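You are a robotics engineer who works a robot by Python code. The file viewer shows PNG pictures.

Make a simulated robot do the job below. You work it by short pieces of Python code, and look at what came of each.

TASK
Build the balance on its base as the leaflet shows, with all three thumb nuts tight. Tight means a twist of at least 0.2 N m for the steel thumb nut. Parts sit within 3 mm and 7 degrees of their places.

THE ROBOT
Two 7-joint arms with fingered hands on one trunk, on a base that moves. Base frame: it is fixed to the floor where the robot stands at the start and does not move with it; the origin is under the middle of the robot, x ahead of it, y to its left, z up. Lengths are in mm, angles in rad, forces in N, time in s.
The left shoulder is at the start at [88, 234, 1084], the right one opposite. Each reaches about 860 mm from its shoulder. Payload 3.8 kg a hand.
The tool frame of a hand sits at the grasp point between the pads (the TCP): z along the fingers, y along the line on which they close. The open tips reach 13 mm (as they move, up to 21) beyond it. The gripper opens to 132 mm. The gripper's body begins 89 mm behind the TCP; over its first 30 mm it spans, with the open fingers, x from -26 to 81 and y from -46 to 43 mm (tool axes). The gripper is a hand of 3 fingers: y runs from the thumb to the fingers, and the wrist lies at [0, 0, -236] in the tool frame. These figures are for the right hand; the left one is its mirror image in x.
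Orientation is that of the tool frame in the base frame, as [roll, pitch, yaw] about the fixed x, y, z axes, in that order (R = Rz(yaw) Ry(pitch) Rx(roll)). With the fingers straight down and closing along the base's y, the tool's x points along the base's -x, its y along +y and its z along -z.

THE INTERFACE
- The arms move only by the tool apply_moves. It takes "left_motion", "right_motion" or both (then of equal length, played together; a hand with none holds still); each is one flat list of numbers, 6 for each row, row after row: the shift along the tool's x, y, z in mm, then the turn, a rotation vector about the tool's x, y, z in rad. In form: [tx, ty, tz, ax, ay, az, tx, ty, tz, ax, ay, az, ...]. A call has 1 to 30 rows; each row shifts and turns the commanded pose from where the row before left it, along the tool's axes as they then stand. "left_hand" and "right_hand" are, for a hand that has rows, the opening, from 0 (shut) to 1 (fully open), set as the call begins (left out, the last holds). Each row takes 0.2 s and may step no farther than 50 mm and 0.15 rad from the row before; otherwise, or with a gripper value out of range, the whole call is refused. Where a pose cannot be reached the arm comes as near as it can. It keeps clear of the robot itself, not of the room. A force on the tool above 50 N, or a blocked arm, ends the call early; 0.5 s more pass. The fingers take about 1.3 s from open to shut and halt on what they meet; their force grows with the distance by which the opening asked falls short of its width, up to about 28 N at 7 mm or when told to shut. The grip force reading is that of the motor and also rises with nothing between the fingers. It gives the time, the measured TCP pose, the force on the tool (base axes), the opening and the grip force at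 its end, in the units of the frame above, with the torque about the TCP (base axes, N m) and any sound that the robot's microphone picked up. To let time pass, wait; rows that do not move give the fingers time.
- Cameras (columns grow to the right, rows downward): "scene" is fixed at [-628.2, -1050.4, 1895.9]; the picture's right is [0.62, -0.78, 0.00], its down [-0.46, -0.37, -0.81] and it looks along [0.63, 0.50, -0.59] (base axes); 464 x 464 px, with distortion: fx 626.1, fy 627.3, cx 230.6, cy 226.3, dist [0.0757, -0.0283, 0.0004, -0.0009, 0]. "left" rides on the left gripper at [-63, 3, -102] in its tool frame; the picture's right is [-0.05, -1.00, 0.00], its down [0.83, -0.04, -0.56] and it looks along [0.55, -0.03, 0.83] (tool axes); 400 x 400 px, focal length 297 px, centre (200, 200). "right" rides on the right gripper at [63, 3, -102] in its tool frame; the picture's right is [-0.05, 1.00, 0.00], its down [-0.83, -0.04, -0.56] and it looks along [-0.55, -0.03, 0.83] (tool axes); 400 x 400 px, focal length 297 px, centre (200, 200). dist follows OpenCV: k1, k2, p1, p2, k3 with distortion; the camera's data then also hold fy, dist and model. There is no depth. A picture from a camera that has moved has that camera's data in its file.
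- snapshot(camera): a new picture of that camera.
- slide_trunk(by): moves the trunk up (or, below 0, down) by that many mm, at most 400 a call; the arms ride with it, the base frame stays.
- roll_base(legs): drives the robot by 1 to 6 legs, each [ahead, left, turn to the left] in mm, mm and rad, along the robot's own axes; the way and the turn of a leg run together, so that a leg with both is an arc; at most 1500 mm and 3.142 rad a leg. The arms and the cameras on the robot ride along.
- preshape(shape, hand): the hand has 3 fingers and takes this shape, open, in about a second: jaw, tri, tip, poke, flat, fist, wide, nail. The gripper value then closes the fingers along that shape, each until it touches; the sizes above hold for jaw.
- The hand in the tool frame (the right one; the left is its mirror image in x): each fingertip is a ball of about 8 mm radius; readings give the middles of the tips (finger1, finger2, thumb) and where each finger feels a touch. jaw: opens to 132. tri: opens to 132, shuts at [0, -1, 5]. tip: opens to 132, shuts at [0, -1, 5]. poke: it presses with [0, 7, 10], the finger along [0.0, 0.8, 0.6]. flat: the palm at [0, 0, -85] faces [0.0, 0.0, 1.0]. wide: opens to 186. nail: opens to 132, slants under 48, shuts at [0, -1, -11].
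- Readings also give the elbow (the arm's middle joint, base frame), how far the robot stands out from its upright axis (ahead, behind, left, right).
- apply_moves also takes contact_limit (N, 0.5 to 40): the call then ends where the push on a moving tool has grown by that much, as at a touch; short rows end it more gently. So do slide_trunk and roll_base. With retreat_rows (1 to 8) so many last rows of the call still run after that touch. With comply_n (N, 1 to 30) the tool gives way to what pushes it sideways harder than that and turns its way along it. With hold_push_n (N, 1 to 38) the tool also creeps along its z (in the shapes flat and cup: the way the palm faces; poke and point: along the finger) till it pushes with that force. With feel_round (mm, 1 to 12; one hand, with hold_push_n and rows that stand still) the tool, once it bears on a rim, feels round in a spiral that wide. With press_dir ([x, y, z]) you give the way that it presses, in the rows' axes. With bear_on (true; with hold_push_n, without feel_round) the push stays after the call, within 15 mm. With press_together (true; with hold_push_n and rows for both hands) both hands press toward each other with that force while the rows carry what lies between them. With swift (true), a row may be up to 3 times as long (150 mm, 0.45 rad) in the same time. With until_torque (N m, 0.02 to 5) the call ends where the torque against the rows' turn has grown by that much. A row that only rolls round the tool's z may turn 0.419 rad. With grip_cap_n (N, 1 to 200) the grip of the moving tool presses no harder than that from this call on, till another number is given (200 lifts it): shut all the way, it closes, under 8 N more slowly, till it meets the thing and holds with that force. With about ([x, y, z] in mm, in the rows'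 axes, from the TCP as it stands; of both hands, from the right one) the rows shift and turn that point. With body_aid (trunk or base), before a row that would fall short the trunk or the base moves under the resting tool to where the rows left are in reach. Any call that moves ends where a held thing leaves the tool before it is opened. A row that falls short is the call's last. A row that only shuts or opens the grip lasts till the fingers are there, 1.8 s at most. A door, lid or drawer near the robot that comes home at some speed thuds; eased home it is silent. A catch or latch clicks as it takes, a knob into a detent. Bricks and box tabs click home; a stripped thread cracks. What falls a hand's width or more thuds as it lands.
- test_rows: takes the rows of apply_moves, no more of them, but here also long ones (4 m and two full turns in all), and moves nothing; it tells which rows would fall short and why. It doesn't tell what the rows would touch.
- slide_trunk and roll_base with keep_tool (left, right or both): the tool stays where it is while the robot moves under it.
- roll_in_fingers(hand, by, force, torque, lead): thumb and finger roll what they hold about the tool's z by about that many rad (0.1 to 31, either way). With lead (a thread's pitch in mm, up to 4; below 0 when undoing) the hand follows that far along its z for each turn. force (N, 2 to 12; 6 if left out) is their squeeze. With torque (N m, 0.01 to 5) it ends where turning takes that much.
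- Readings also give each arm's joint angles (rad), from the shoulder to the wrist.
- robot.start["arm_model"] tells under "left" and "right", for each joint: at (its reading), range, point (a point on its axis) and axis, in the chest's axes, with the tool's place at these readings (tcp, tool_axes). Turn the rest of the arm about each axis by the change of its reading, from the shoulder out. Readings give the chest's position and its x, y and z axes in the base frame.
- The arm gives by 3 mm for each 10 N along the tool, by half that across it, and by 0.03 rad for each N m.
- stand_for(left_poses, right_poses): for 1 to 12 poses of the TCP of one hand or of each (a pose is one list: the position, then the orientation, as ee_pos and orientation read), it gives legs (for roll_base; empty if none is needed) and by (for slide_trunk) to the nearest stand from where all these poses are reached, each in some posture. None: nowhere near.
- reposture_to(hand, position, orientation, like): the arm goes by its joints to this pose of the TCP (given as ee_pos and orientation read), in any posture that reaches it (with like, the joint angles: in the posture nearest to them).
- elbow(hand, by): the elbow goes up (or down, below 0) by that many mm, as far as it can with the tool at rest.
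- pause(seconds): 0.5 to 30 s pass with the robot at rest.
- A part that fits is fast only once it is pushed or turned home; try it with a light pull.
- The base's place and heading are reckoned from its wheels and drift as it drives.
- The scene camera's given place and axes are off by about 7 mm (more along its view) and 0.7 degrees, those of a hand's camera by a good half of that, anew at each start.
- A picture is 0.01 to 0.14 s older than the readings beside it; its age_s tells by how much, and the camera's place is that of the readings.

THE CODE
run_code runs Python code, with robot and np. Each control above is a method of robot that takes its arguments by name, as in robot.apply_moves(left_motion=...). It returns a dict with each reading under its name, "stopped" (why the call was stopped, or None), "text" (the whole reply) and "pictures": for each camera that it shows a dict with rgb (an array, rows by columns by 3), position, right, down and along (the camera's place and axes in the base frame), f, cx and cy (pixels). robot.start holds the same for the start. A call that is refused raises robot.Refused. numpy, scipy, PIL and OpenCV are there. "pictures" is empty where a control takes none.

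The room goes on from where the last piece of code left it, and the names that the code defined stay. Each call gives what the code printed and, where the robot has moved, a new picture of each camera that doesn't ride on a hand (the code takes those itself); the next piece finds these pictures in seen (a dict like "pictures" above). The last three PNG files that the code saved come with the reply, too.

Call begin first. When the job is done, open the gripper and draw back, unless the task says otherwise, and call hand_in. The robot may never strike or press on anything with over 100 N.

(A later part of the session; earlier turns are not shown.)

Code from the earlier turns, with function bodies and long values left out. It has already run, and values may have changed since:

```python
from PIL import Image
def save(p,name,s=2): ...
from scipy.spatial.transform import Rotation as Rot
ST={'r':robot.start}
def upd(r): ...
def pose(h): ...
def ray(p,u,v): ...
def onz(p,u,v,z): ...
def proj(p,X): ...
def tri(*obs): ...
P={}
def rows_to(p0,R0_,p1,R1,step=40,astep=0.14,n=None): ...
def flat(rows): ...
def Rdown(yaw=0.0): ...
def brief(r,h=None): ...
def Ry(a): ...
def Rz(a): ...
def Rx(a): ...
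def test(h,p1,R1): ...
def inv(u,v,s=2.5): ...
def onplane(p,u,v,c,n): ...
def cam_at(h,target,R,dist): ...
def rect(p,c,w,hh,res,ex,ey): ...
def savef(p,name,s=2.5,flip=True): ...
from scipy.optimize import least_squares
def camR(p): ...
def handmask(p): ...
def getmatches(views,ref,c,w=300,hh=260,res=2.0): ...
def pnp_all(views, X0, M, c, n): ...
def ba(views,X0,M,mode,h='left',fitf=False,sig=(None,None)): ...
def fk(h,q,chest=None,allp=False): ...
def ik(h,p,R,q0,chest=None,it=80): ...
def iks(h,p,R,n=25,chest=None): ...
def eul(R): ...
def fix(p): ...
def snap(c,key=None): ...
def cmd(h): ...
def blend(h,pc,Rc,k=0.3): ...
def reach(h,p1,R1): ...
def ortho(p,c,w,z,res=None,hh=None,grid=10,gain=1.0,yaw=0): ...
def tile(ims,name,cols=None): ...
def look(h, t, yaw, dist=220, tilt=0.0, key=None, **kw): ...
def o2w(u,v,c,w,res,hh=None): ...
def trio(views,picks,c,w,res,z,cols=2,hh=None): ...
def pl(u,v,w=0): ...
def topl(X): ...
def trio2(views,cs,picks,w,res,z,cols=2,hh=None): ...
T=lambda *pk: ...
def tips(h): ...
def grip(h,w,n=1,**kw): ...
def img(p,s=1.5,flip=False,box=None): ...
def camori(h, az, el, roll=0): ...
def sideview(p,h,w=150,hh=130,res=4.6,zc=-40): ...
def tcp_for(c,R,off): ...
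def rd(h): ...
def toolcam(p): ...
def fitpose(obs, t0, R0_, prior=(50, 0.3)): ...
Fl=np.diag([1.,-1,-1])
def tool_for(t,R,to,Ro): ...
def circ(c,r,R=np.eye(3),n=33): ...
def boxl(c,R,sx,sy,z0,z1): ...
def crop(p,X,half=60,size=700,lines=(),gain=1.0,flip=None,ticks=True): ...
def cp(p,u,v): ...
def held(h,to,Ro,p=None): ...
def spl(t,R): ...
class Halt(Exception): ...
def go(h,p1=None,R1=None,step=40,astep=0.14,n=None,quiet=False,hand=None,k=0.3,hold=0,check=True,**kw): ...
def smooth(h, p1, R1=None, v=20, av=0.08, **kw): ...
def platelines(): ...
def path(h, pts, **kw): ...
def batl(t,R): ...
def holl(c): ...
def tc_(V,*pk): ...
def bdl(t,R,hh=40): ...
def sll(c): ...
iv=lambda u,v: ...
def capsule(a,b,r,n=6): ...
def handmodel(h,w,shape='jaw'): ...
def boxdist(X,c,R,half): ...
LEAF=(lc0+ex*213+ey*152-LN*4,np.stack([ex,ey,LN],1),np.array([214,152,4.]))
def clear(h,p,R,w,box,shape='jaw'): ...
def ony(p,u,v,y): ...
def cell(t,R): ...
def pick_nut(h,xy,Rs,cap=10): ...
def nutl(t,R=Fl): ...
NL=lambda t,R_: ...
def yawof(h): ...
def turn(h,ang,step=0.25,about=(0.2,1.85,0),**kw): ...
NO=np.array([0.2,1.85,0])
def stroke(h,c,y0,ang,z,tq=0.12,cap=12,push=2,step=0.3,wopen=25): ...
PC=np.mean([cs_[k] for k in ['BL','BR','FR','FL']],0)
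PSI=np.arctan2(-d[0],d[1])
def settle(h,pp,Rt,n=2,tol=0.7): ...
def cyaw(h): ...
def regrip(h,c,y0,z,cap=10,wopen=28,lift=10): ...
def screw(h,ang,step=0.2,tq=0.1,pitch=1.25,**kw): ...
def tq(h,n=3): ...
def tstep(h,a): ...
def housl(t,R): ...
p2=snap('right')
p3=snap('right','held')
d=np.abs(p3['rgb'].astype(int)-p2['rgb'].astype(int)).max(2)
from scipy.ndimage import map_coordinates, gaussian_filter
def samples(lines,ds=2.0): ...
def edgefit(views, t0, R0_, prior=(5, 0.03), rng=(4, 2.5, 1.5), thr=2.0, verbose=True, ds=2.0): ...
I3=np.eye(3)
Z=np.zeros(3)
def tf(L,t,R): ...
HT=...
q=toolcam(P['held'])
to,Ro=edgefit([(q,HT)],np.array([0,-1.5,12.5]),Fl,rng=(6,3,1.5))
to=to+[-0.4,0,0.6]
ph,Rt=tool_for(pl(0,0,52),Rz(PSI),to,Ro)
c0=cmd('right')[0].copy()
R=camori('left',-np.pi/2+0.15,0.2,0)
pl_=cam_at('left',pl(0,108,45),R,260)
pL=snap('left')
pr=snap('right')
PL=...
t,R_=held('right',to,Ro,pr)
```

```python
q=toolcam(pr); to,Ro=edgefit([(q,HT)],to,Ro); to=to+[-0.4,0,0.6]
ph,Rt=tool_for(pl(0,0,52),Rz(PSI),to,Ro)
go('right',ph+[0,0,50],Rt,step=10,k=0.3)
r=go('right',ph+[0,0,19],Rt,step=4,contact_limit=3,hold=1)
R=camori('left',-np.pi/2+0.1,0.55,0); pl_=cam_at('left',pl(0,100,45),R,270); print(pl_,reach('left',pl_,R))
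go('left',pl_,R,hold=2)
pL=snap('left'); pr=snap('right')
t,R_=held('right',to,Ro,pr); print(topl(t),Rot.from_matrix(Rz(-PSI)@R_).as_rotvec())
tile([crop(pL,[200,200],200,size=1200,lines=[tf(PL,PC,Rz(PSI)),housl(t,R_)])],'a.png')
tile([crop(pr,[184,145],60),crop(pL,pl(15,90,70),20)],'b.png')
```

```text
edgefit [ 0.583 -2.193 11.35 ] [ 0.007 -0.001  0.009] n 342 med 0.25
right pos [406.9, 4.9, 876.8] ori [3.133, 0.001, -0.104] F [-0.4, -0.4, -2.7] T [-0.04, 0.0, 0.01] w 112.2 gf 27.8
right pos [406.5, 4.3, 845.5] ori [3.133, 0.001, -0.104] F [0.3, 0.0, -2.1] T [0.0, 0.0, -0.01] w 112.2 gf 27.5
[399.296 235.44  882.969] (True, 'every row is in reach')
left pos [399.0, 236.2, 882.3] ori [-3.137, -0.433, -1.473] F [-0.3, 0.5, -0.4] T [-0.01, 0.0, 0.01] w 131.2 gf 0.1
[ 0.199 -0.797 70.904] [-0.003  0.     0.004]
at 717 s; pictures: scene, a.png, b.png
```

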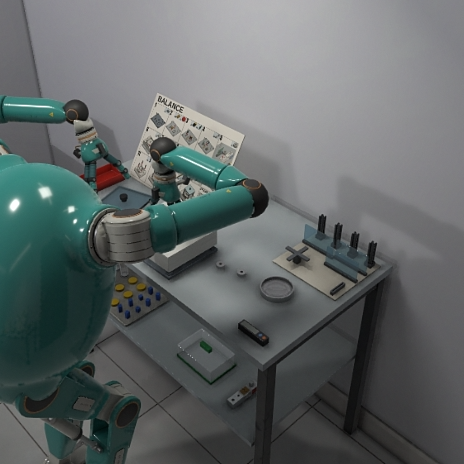

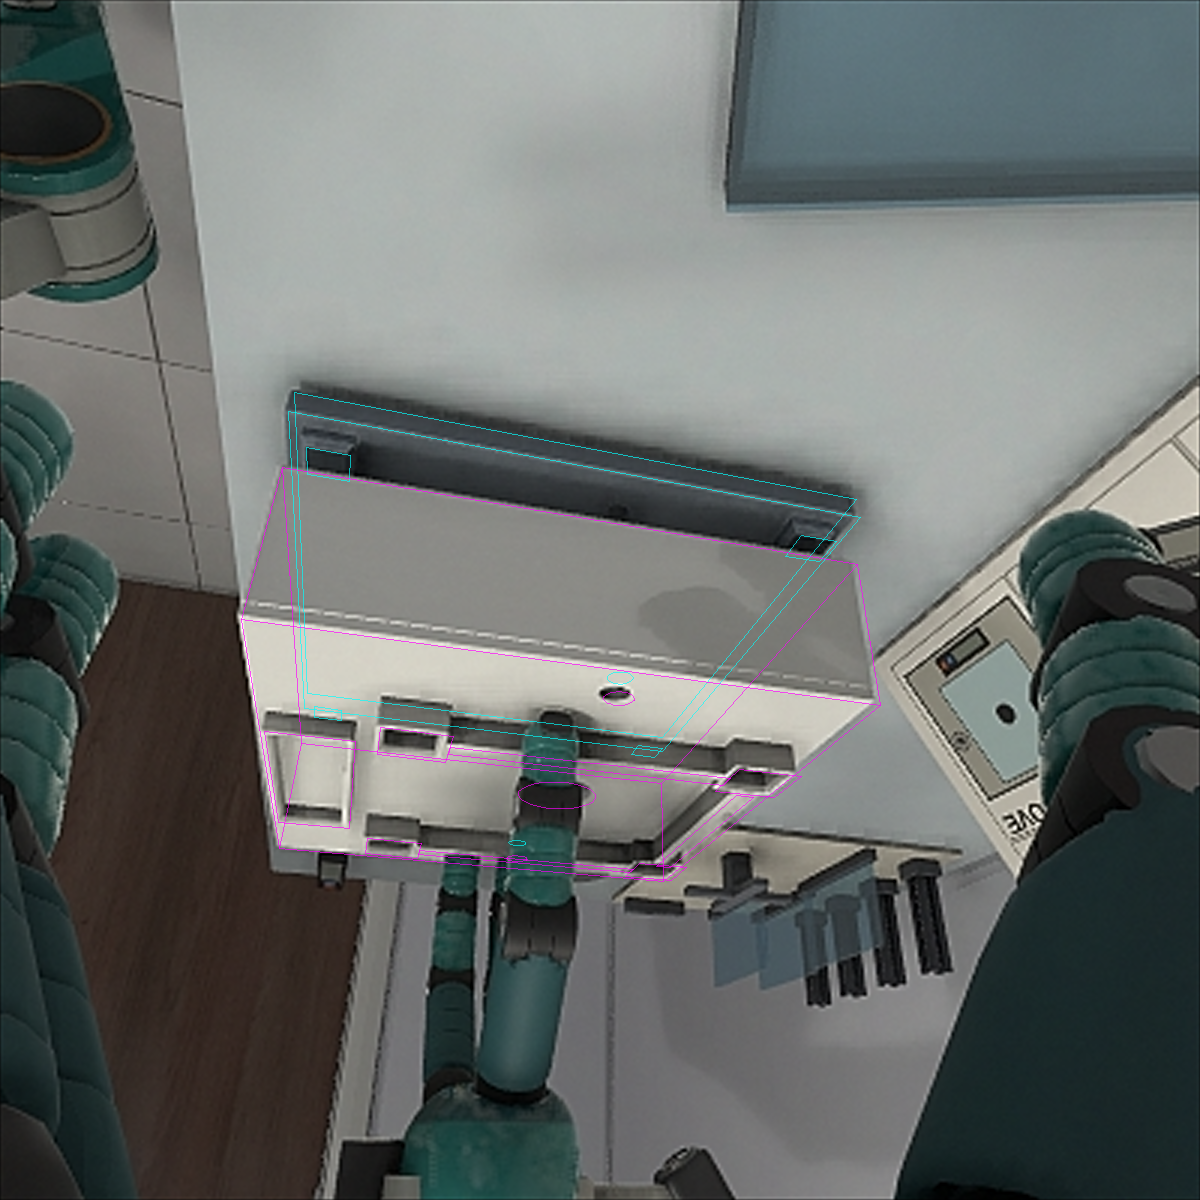

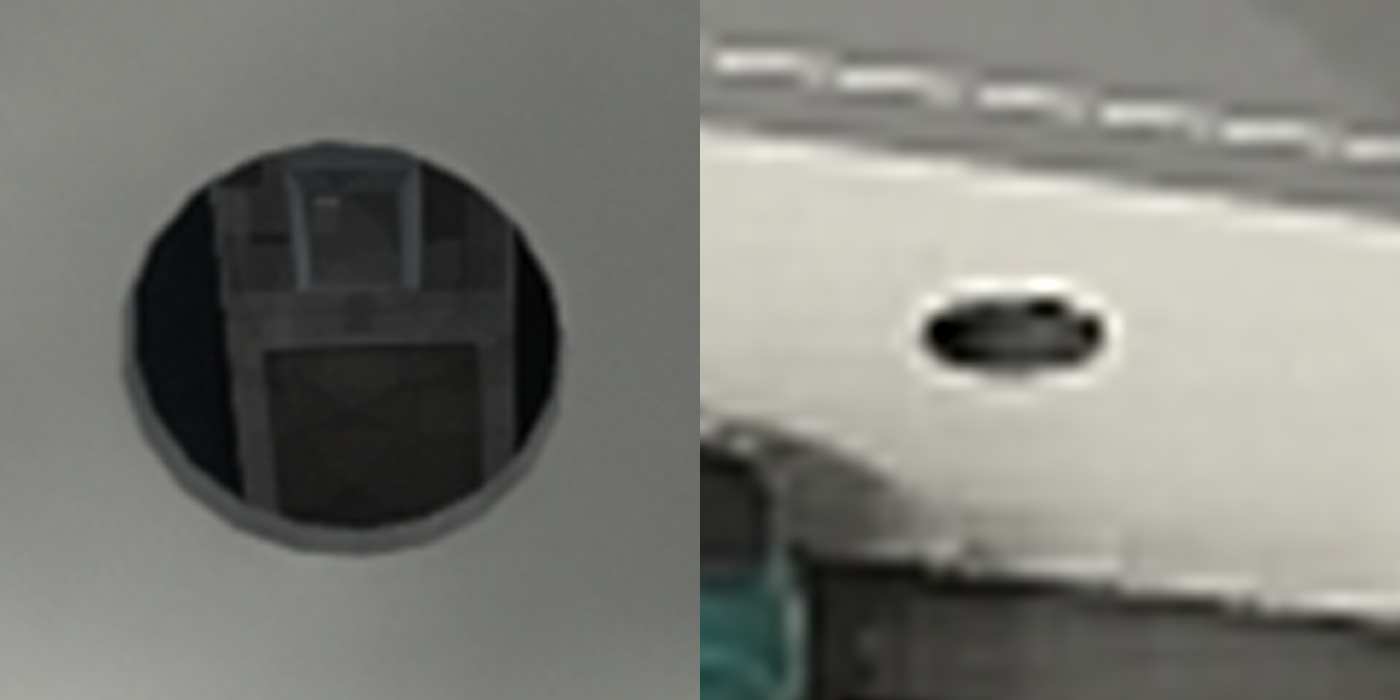

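```python
PLs=[np.array([[-95,110,0],[95,110,0]]),np.array([[-95,110,-8],[95,110,-8]]),np.array([[-95,110,0],[-95,110,-8]]),np.array([[95,110,0],[95,110,-8]]),np.array([[-95,110,0],[-95,85,0]]),np.array([[95,110,0],[95,90,0]])]
HLs=[np.array([[-93,108,-52],[93,108,-52]]),np.array([[-93,108,0],[93,108,0]]),np.array([[-93,108,0],[-93,108,-52]]),np.array([[93,108,0],[93,108,-52]]),np.array([[-93,108,0],[-93,50,0]]),np.array([[93,108,0],[93,80,0]]),circ([15,90,0],4.75)]
def rel():
    pL=snap('left'); pr=snap('right'); t,R_=held('right',to,Ro,pr)
    tp,Rp=edgefit([(pL,PLs)],PC,Rz(PSI),prior=(1.5,np.array([0.002,0.002,0.01])),ds=1)
    th,Rh_=edgefit([(pL,HLs)],t,R_,prior=(1.5,np.array([0.005,0.005,0.01])),ds=1)
    print('left hole - stud',Rp.T@(th+Rh_@[15,90,0]-tp-Rp@[15,90,64]),'rot',Rot.from_matrix(Rp.T@Rh_).as_rotvec(),'tcp based',topl(t))
    cl=cell(pl(-61.7,0.3,30.5),Rz(PSI))
    return [crop(pr,[184,145],60,lines=[cl,tf(HT,t,R_)],gain=1.5),crop(pL,pl(0,100,40),130,lines=[tf(PLs,tp,Rp),tf(HLs,th,Rh_)])]
tile(rel(),'a.png')
```

```text
edgefit [404.857   6.851 762.084] [-0.001 -0.     0.001] n 389 med 0.24
edgefit [404.702   5.741 832.707] [-0.004  0.003 -0.001] n 588 med 0.1
left hole - stud [-0.19  -1.155  6.029] rot [-0.006  0.003  0.002] tcp based [ 0.199 -0.797 70.904]
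at 717 s; pictures: a.png
```

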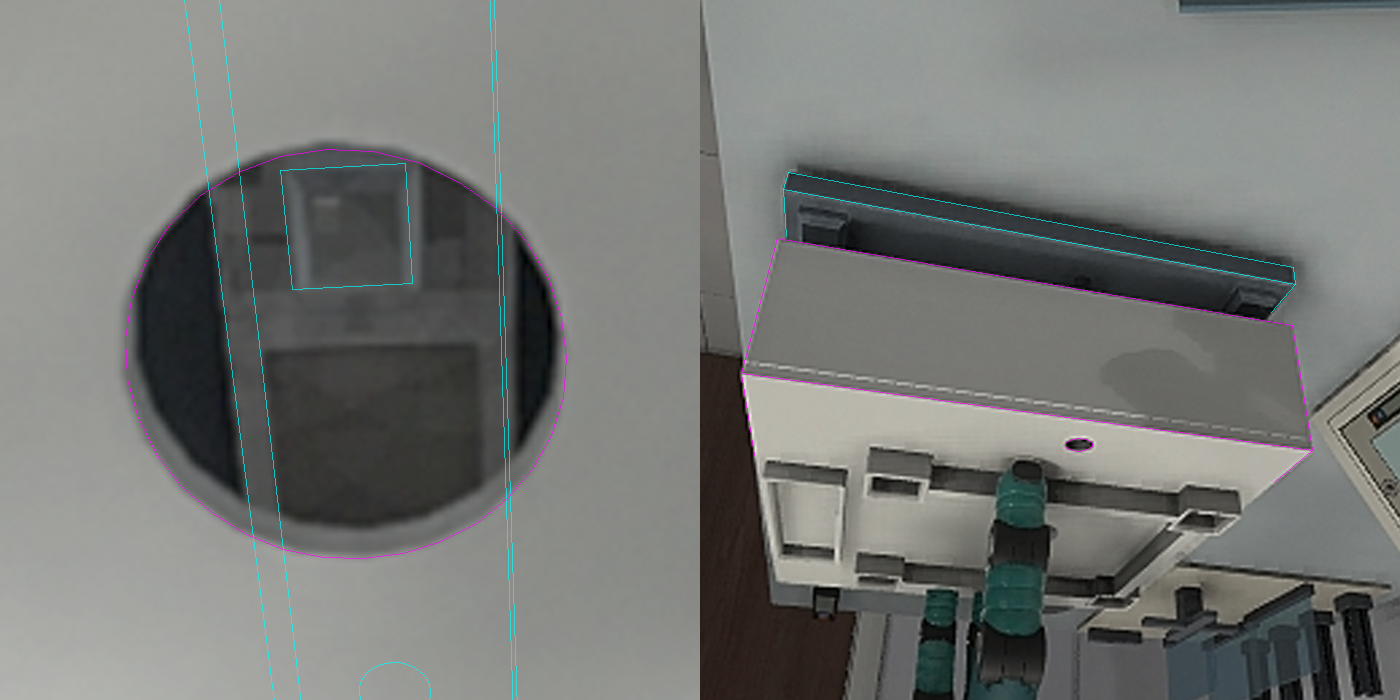

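```python
go('right',cmd('right')[0]+Rz(PSI)@[0.1,0.7,-1],hold=1,k=0)
r=go('right',cmd('right')[0]-[0,0,21],step=1.5,contact_limit=2.5); rd('right')
tile(rel(),'a.png')
```

```text
right pos [405.5, 4.0, 844.5] ori [3.133, 0.001, -0.104] F [-0.3, 0.1, -2.2] T [-0.02, 0.02, -0.01] w 112.2 gf 27.9
right pos [406.3, 3.3, 832.9] ori [3.131, 0.001, -0.104] F [-0.6, -0.1, -2.7] T [-0.06, -0.01, -0.05] w 112.2 gf 28.2
STOPPED: stopped in row 10 (right hand): the force on the tool changed by as much as was asked; the commanded pose now lies on the row's line, as far along as the tool got
tips [[12.5, 64.0, 5.3], [-10.9, 64.2, 5.7], [-0.4, -69.3, 3.7]] touch [[12.6, 59.3, 4.2], [-11.9, 59.5, 5.0], [0.4, -63.0, 4.1]] w 112.2 gf 28.2 F [-0.6, -0.1, -2.7] T [-0.06, -0.01, -0.05] pos [406.3, 3.3, 832.9]
  > stopped in row 10 (right hand): the force on the tool changed by as much as was asked; the commanded pose now lies on the row's line, as far along as the tool got
edgefit [404.315   6.797 762.59 ] [ 0.    -0.    -0.005] n 426 med 0.44
edgefit [405.31    5.888 818.947] [-0.005  0.002 -0.002] n 587 med 0.1
left hole - stud [ 0.551 -0.678 -8.585] rot [-0.01   0.002  0.006] tcp based [ 0.377 -1.491 57.277]
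at 721 s; pictures: scene, a.png
```

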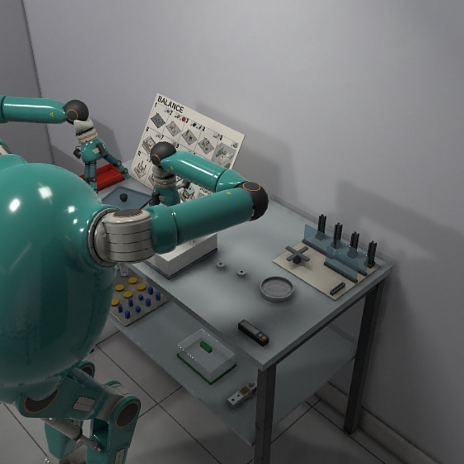

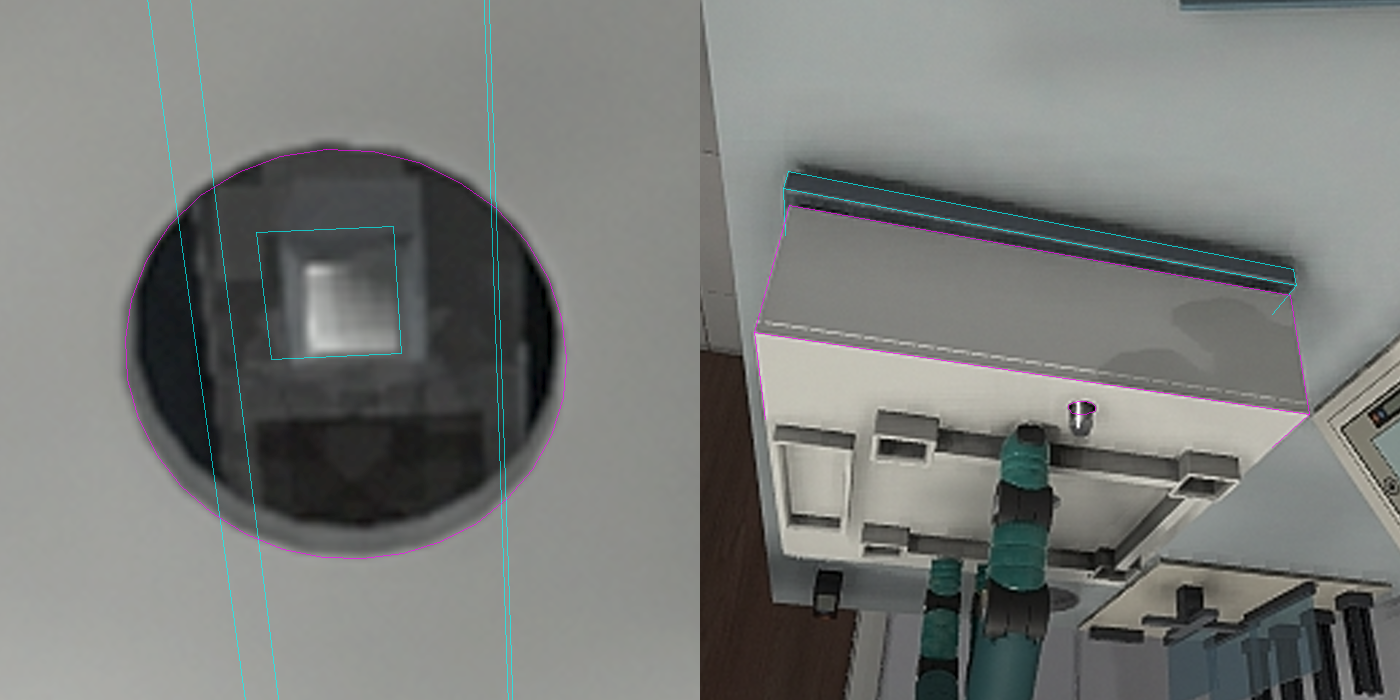

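```python
r=go('right',cmd('right')[0]+[0,0.3,-8],step=1,contact_limit=5); rd('right')
tile(rel(),'a.png')
```

```text
right pos [406.4, 3.5, 832.7] ori [3.128, 0.002, -0.105] F [0.2, 0.2, -2.0] T [-0.11, -0.02, -0.03] w 112.2 gf 27.9
STOPPED: stopped in row 4 (right hand): the force on the tool changed by as much as was asked; the commanded pose now lies on the row's line, as far along as the tool got
tips [[12.5, 64.0, 5.3], [-10.9, 64.2, 5.7], [-0.4, -69.3, 3.7]] touch [[12.3, 58.9, 5.5], [-12.4, 59.3, 5.0], [0.3, -63.1, 3.9]] w 112.2 gf 27.9 F [0.2, 0.2, -2.0] T [-0.11, -0.02, -0.03] pos [406.4, 3.5, 832.7]
  > stopped in row 4 (right hand): the force on the tool changed by as much as was asked; the commanded pose now lies on the row's line, as far along as the tool got
edgefit [404.584   6.655 762.775] [ 0.001 -0.    -0.003] n 402 med 0.47
edgefit [405.516   6.126 818.78 ] [-0.005 -0.    -0.001] n 590 med 0.1
left hole - stud [ 0.559 -0.316 -9.096] rot [-0.012 -0.     0.005] tcp based [ 0.506 -1.311 57.071]
at 722 s; pictures: scene, a.png
```

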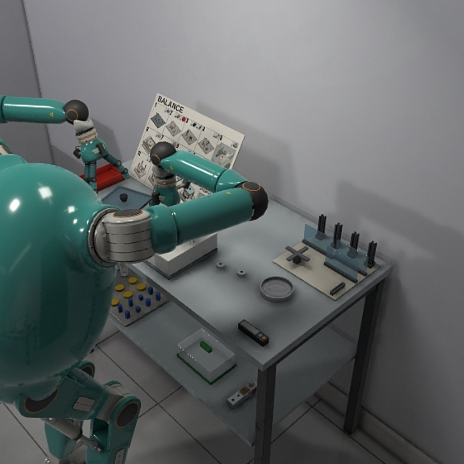

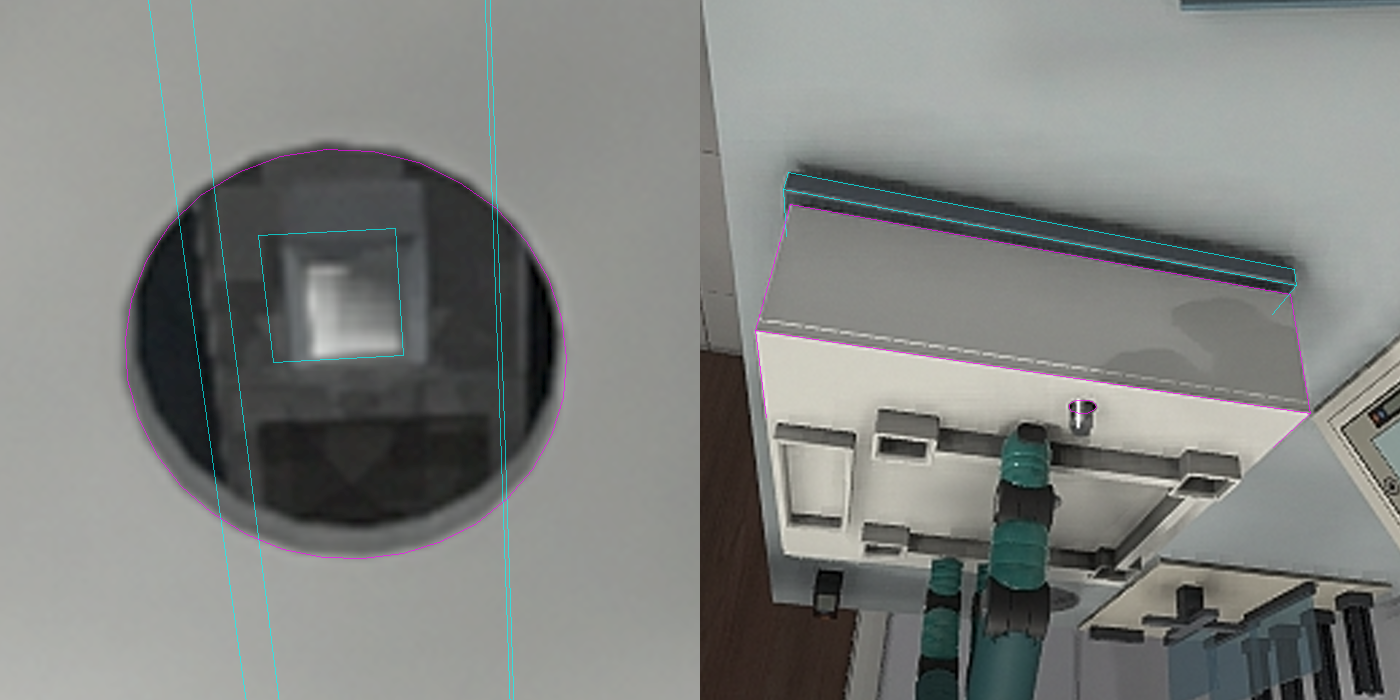

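```python
pr=snap('right'); pL=snap('left'); ps=snap('scene')
tile([crop(pr,[200,200],200,gain=1.3),crop(pL,[200,200],200,gain=1.3)],'a.png')
crop(ps,pl(0,0,30),90,size=900).save('b.png')
print(pose('right'),pose('left'))
```

```text
(array([406.4,   3.5, 832.7]), array([[ 0.994, -0.105, -0.003],
       [-0.105, -0.994, -0.013],
       [-0.002,  0.014, -1.   ]])) (array([399. , 235.9, 882.2]), array([[ 0.089, -0.995,  0.046],
       [-0.903, -0.1  , -0.419],
       [ 0.421, -0.004, -0.907]]))
at 722 s; pictures: a.png, b.png
```

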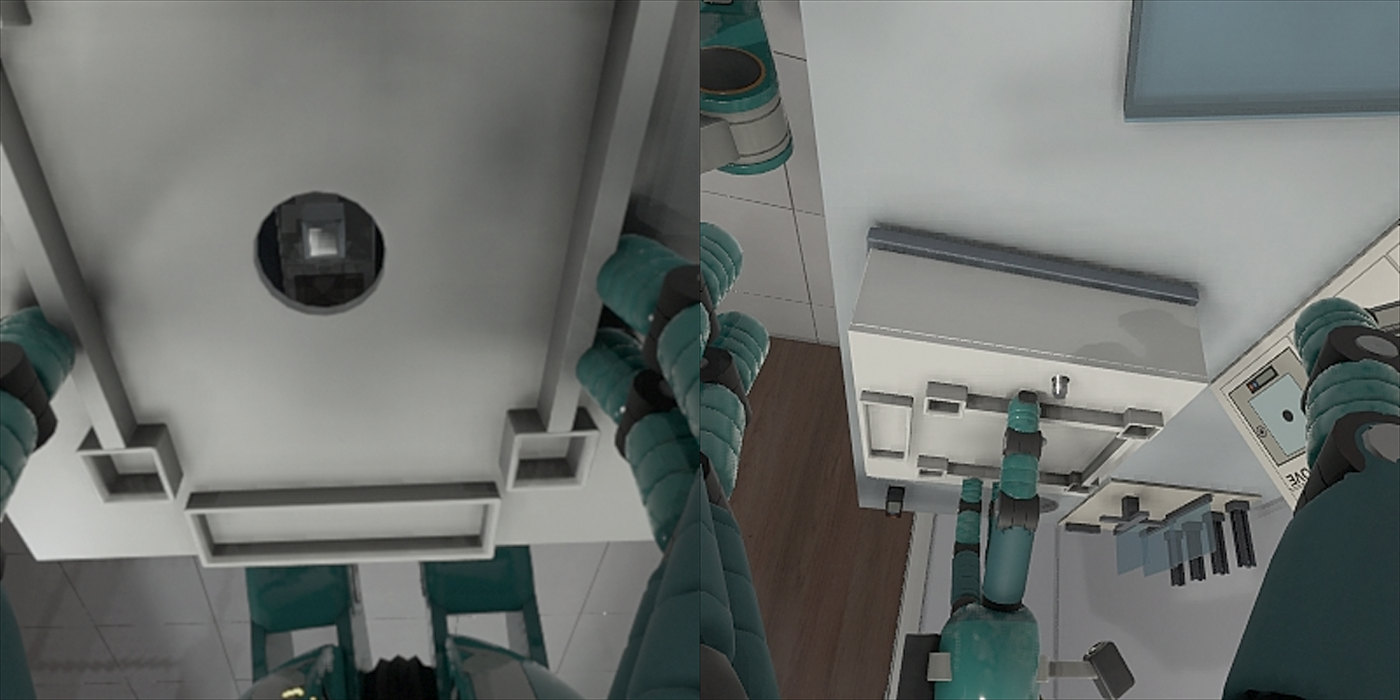

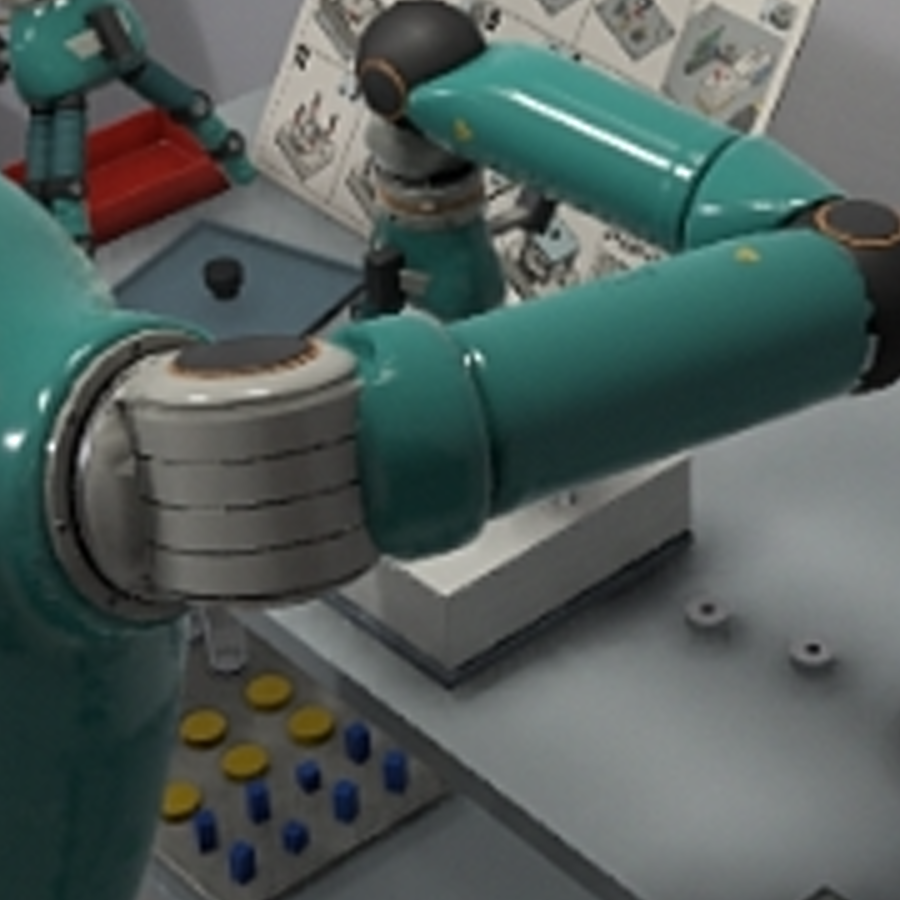

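```python
def ft(h,n=2):
    F=[];T=[]
    for i in range(n):
        r=upd(robot.pause(seconds=0.6)); F.append(r[h+'_force']);T.append(r[h+'_torque'])
    ST['last']=r
    print('F',np.mean(F,0),'T',np.mean(T,0),'pos',r[h+'_ee_pos'],'ori',r[h+'_orientation'])
    return np.mean(F,0),np.mean(T,0)
ft('right')
print(cmd('right')[0])
p0,R0_=cmd('right')
go('right',p0+Rz(PSI)@[0,0.9,0],k=0,hold=1,quiet=True); ft('right')
r=go('right',cmd('right')[0]+[0,0,-2],step=1,contact_limit=4,k=0); ft('right')
crop(ps,pl(15,-90,60),25,size=600).save('b.png')
tile(rel(),'a.png')
```

```text
F [-0.05  0.1  -2.55] T [-0.06   0.015 -0.07 ] pos [406.5, 3.5, 832.8] ori [3.128, 0.002, -0.105]
[406.4   3.5 832.7]
F [-0.75  0.5  -2.95] T [-0.01   0.005  0.005] pos [406.5, 5.3, 832.1] ori [3.134, 0.002, -0.104]
right pos [406.0, 4.0, 829.1] ori [3.134, 0.002, -0.104] F [-0.1, 0.6, -3.0] T [-0.01, -0.05, -0.01] w 112.2 gf 27.7
F [-0.1   0.05 -2.7 ] T [-0.005  0.005  0.015] pos [406.0, 4.1, 829.1] ori [3.134, 0.002, -0.104]
edgefit [405.218   5.418 764.409] [0.    0.    0.004] n 241 med 0.09
edgefit [405.137   6.639 816.435] [-0.009  0.004 -0.003] n 584 med 0.11
left hole - stud [  0.094   1.164 -13.082] rot [-0.012  0.004 -0.003] tcp based [ 0.323 -0.002 54.393]
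at 727 s; pictures: scene, b.png, a.png
```

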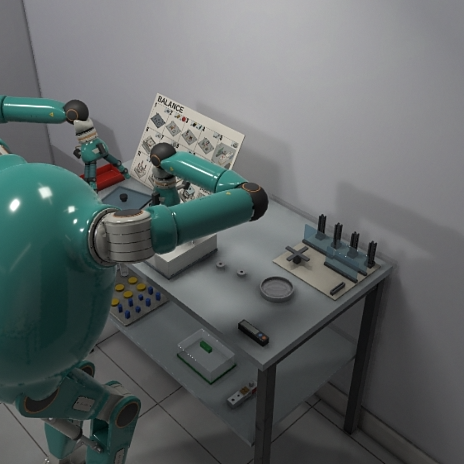

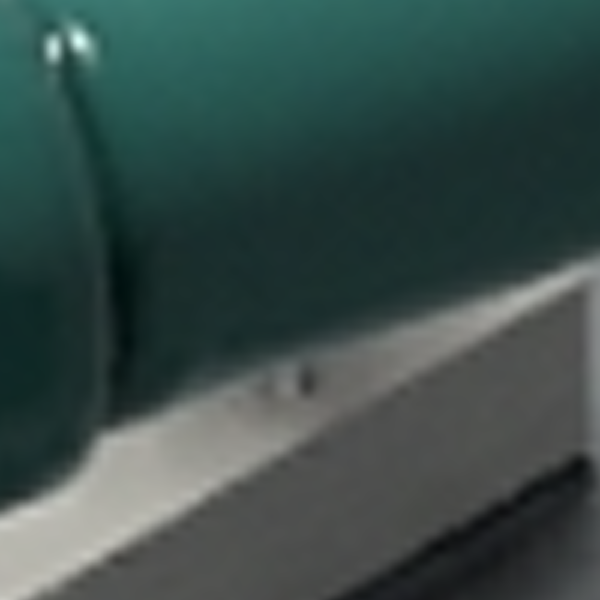

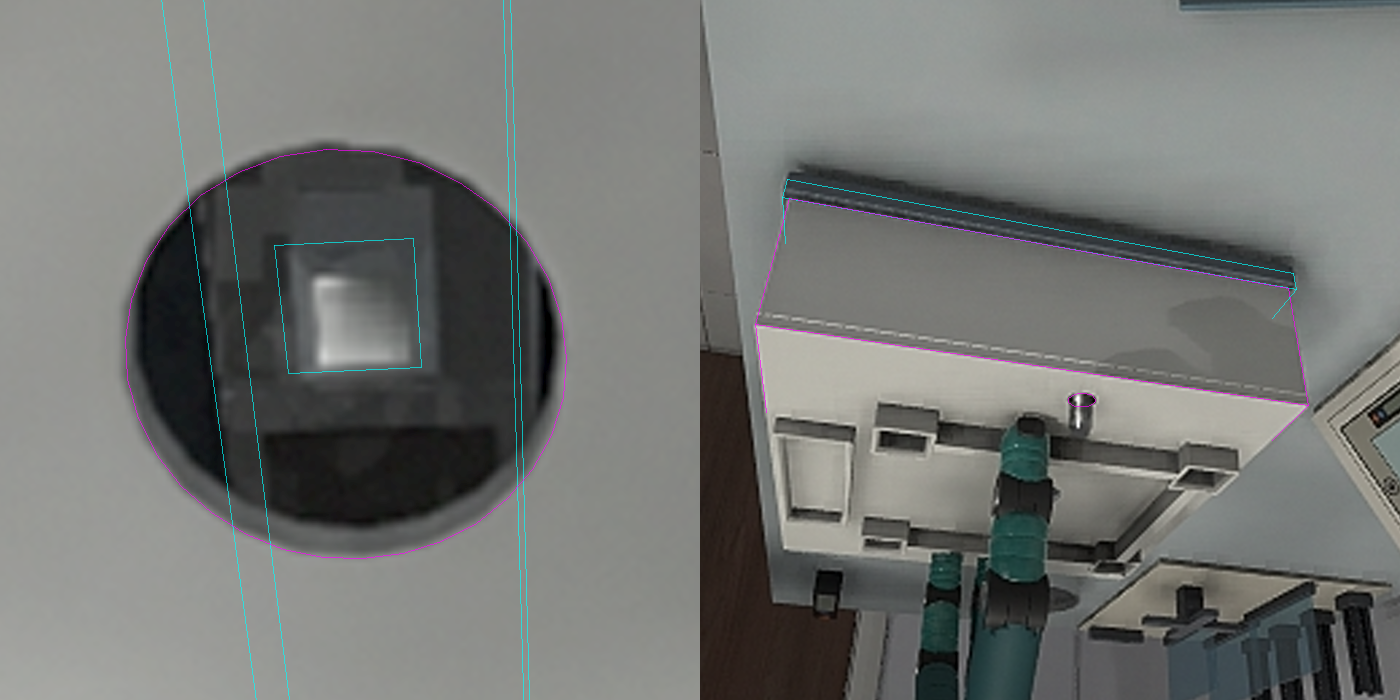

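```python
r=go('right',cmd('right')[0]+[0,0,-5],step=1,contact_limit=6,k=0); ft('right')
tile(rel(),'a.png')
```

```text
right pos [406.1, 5.6, 829.6] ori [3.135, 0.002, -0.104] F [0.1, 0.8, -2.5] T [0.09, 0.0, -0.04] w 112.2 gf 28.6
STOPPED: stopped in row 5 (right hand): the force on the tool changed by as much as was asked; the commanded pose now lies on the row's line, as far along as the tool got
F [-0.5 -0.4 -2.5] T [ 0.095 -0.01  -0.03 ] pos [406.2, 5.6, 829.6] ori [3.135, 0.002, -0.104]
edgefit [404.906   6.531 761.796] [-0.001 -0.     0.001] n 388 med 0.25
edgefit [405.13    7.138 815.032] [-0.001  0.    -0.003] n 489 med 0.16
left hole - stud [  0.253   0.565 -10.8  ] rot [-0.     0.    -0.001] tcp based [ 1.401 -0.032 53.867]
at 730 s; pictures: scene, a.png
```

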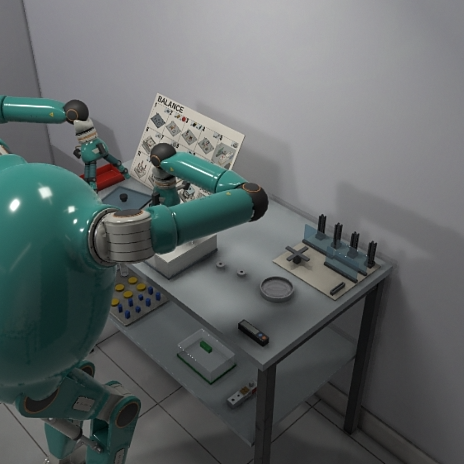

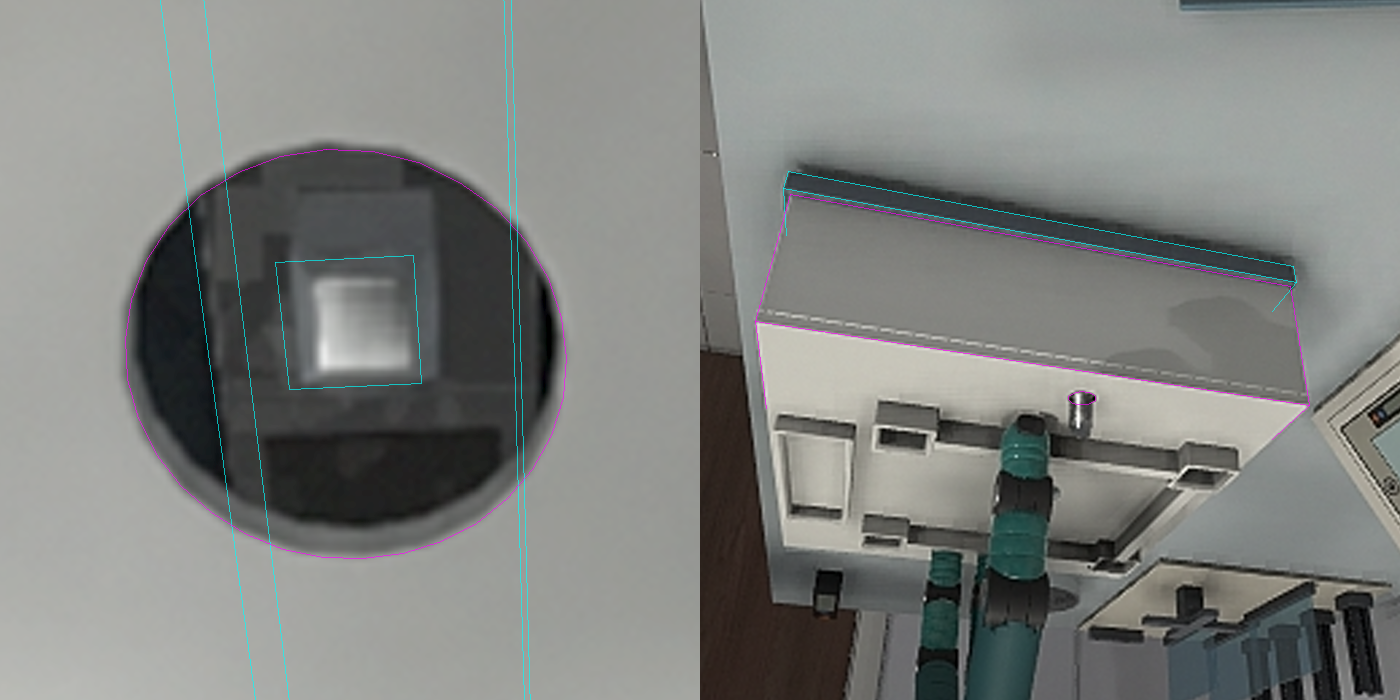

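```python
r=go('right',cmd('right')[0]+[0,0,-1.5],step=0.75,hold=2,k=0); ft('right')
r=go('right',cmd('right')[0]+[0,0,-1.0],step=0.75,hold=2,k=0); ft('right')
tile(rel(),'a.png')
```

```text
right pos [406.2, 5.6, 829.5] ori [3.135, 0.002, -0.104] F [-0.2, 0.1, -0.9] T [0.04, 0.03, -0.01] w 112.2 gf 28.0
F [-0.6  -0.35 -0.2 ] T [ 0.075 -0.01  -0.015] pos [406.1, 5.6, 829.5] ori [3.135, 0.002, -0.104]
right pos [406.1, 5.6, 829.4] ori [3.135, 0.002, -0.104] F [0.1, 0.0, 3.2] T [0.02, 0.0, -0.04] w 112.2 gf 28.1
F [-0.2 -0.2  2.1] T [ 0.055 -0.015 -0.04 ] pos [406.1, 5.6, 829.4] ori [3.135, 0.002, -0.104]
edgefit [404.817   6.761 761.932] [-0.001 -0.     0.001] n 384 med 0.26
edgefit [405.051   7.205 814.877] [ 0.001  0.    -0.003] n 501 med 0.16
left hole - stud [  0.264   0.409 -10.968] rot [ 0.001 -0.    -0.001] tcp based [ 1.408 -0.048 53.641]
at 734 s; pictures: scene, a.png
```

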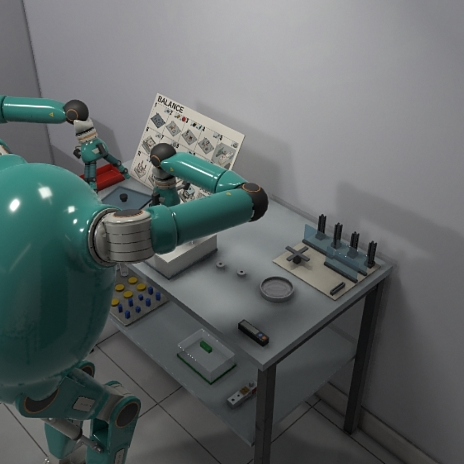

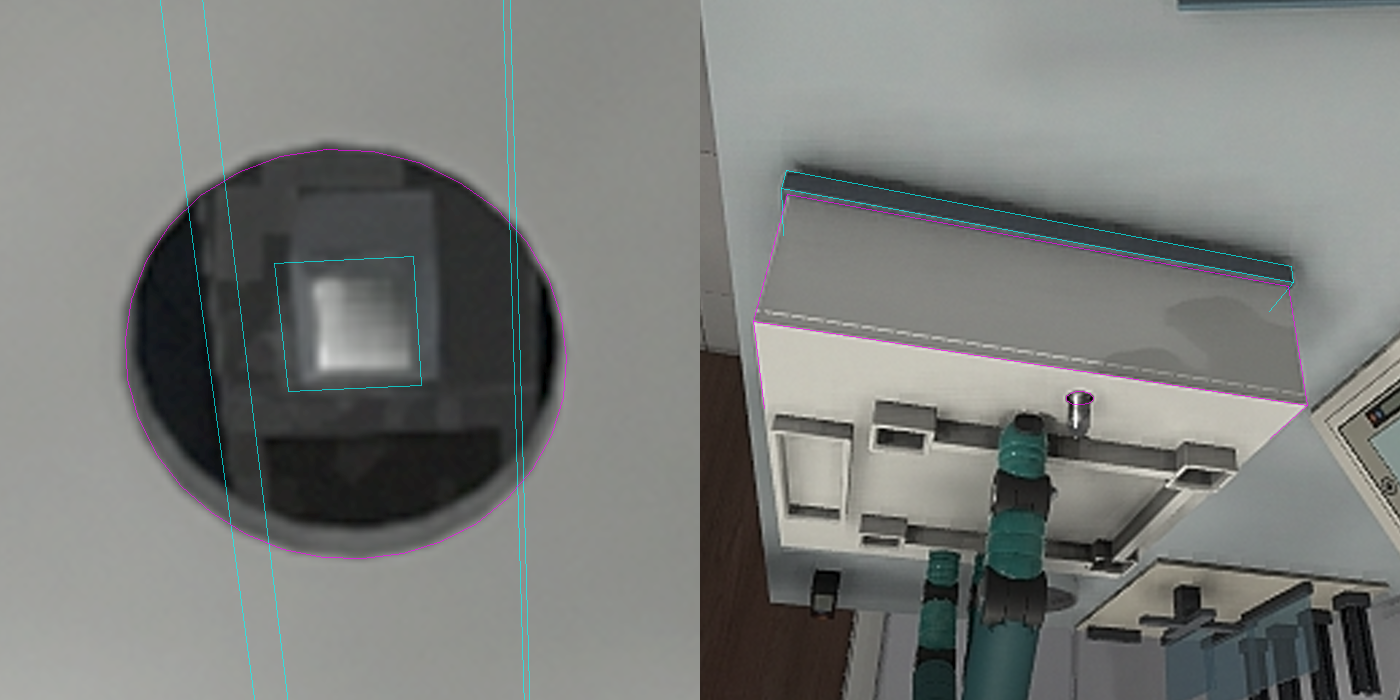

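```python
go('right',cmd('right')[0]+[0,0,0.7],k=0,quiet=True)
grip('right',126,n=2,grip_cap_n=28); rd('right')
go('right',cmd('right')[0]+[0,0,25],step=6,quiet=True)
smooth('right',cmd('right')[0]+[0,0,100])
pr=snap('right'); pL=snap('left'); ps=snap('scene')
tile([crop(pr,[200,200],200,gain=1.1),crop(pL,pl(0,100,40),130,gain=1.1)],'a.png')
crop(ps,pl(0,0,30),70,size=900).save('b.png')
```

```text
tips [[12.1, 71.0, 4.7], [-11.5, 70.7, 5.0], [-0.1, -72.8, 4.0]] touch None w 125.0 gf 0.1 F [-0.7, 0.3, -0.9] T [0.01, -0.01, -0.03] pos [406.0, 5.6, 829.8]
right pos [407.3, 5.3, 952.0] ori [3.134, 0.002, -0.104] F [0.3, 0.2, 0.3] T [0.01, 0.02, 0.03] w 124.9 gf 0.1
at 739 s; pictures: scene, a.png, b.png
```

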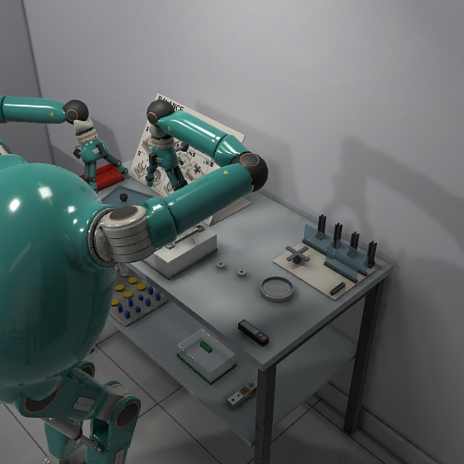

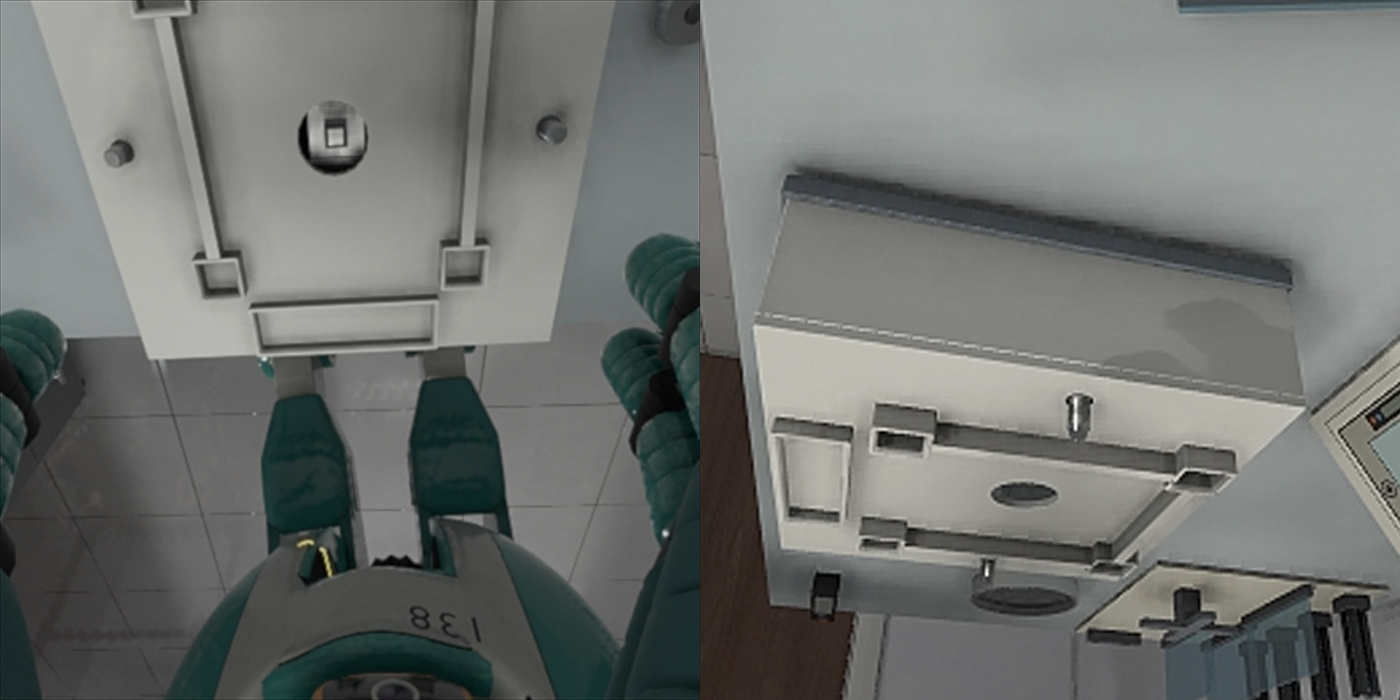

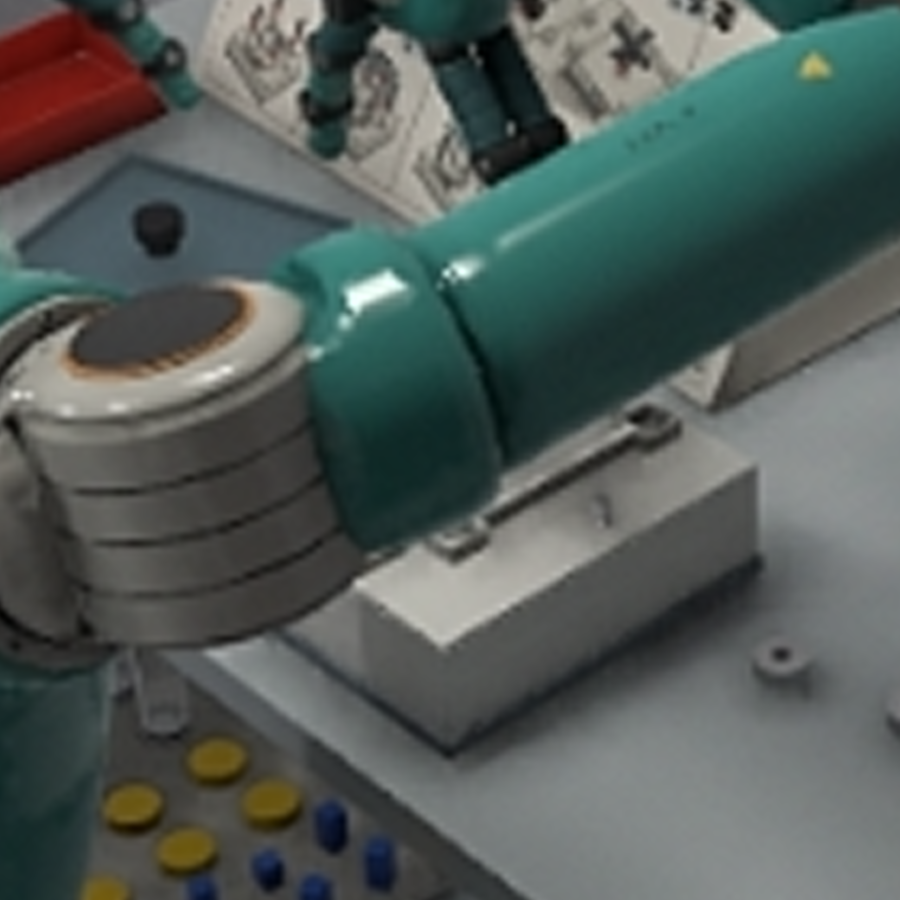

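```python
print(len(HT),[l.shape for l in HT], NO, LEAF)
H1=look('right',pl(15,0,52),np.pi-0.1,dist=260,tilt=0.35)
t,R=edgefit([(H1,housl(np.zeros(3),np.eye(3))[:1]+housl(np.zeros(3),np.eye(3))[-11:])],pl(0,0,52),Rz(PSI),prior=(3,np.array([0.003,0.003,0.02])),ds=1.5)
crop(H1,[200,200],200,size=1000,lines=[housl(t,R)]).save('a.png')
```

```text
10 [(33, 3), (2, 3), (2, 3), (2, 3), (2, 3), (5, 3), (2, 3), (2, 3), (5, 3), (5, 3)] [0.2  1.85 0.  ] (array([670.115, 185.378, 883.134]), array([[-0.125,  0.496, -0.86 ],
       [-0.992, -0.062,  0.108],
       [ 0.   ,  0.866,  0.5  ]]), array([214., 152.,   4.]))
edgefit [407.392   7.604 817.933] [ 0.001 -0.001  0.002] n 1235 med 0.2
at 740 s; pictures: scene, a.png
```

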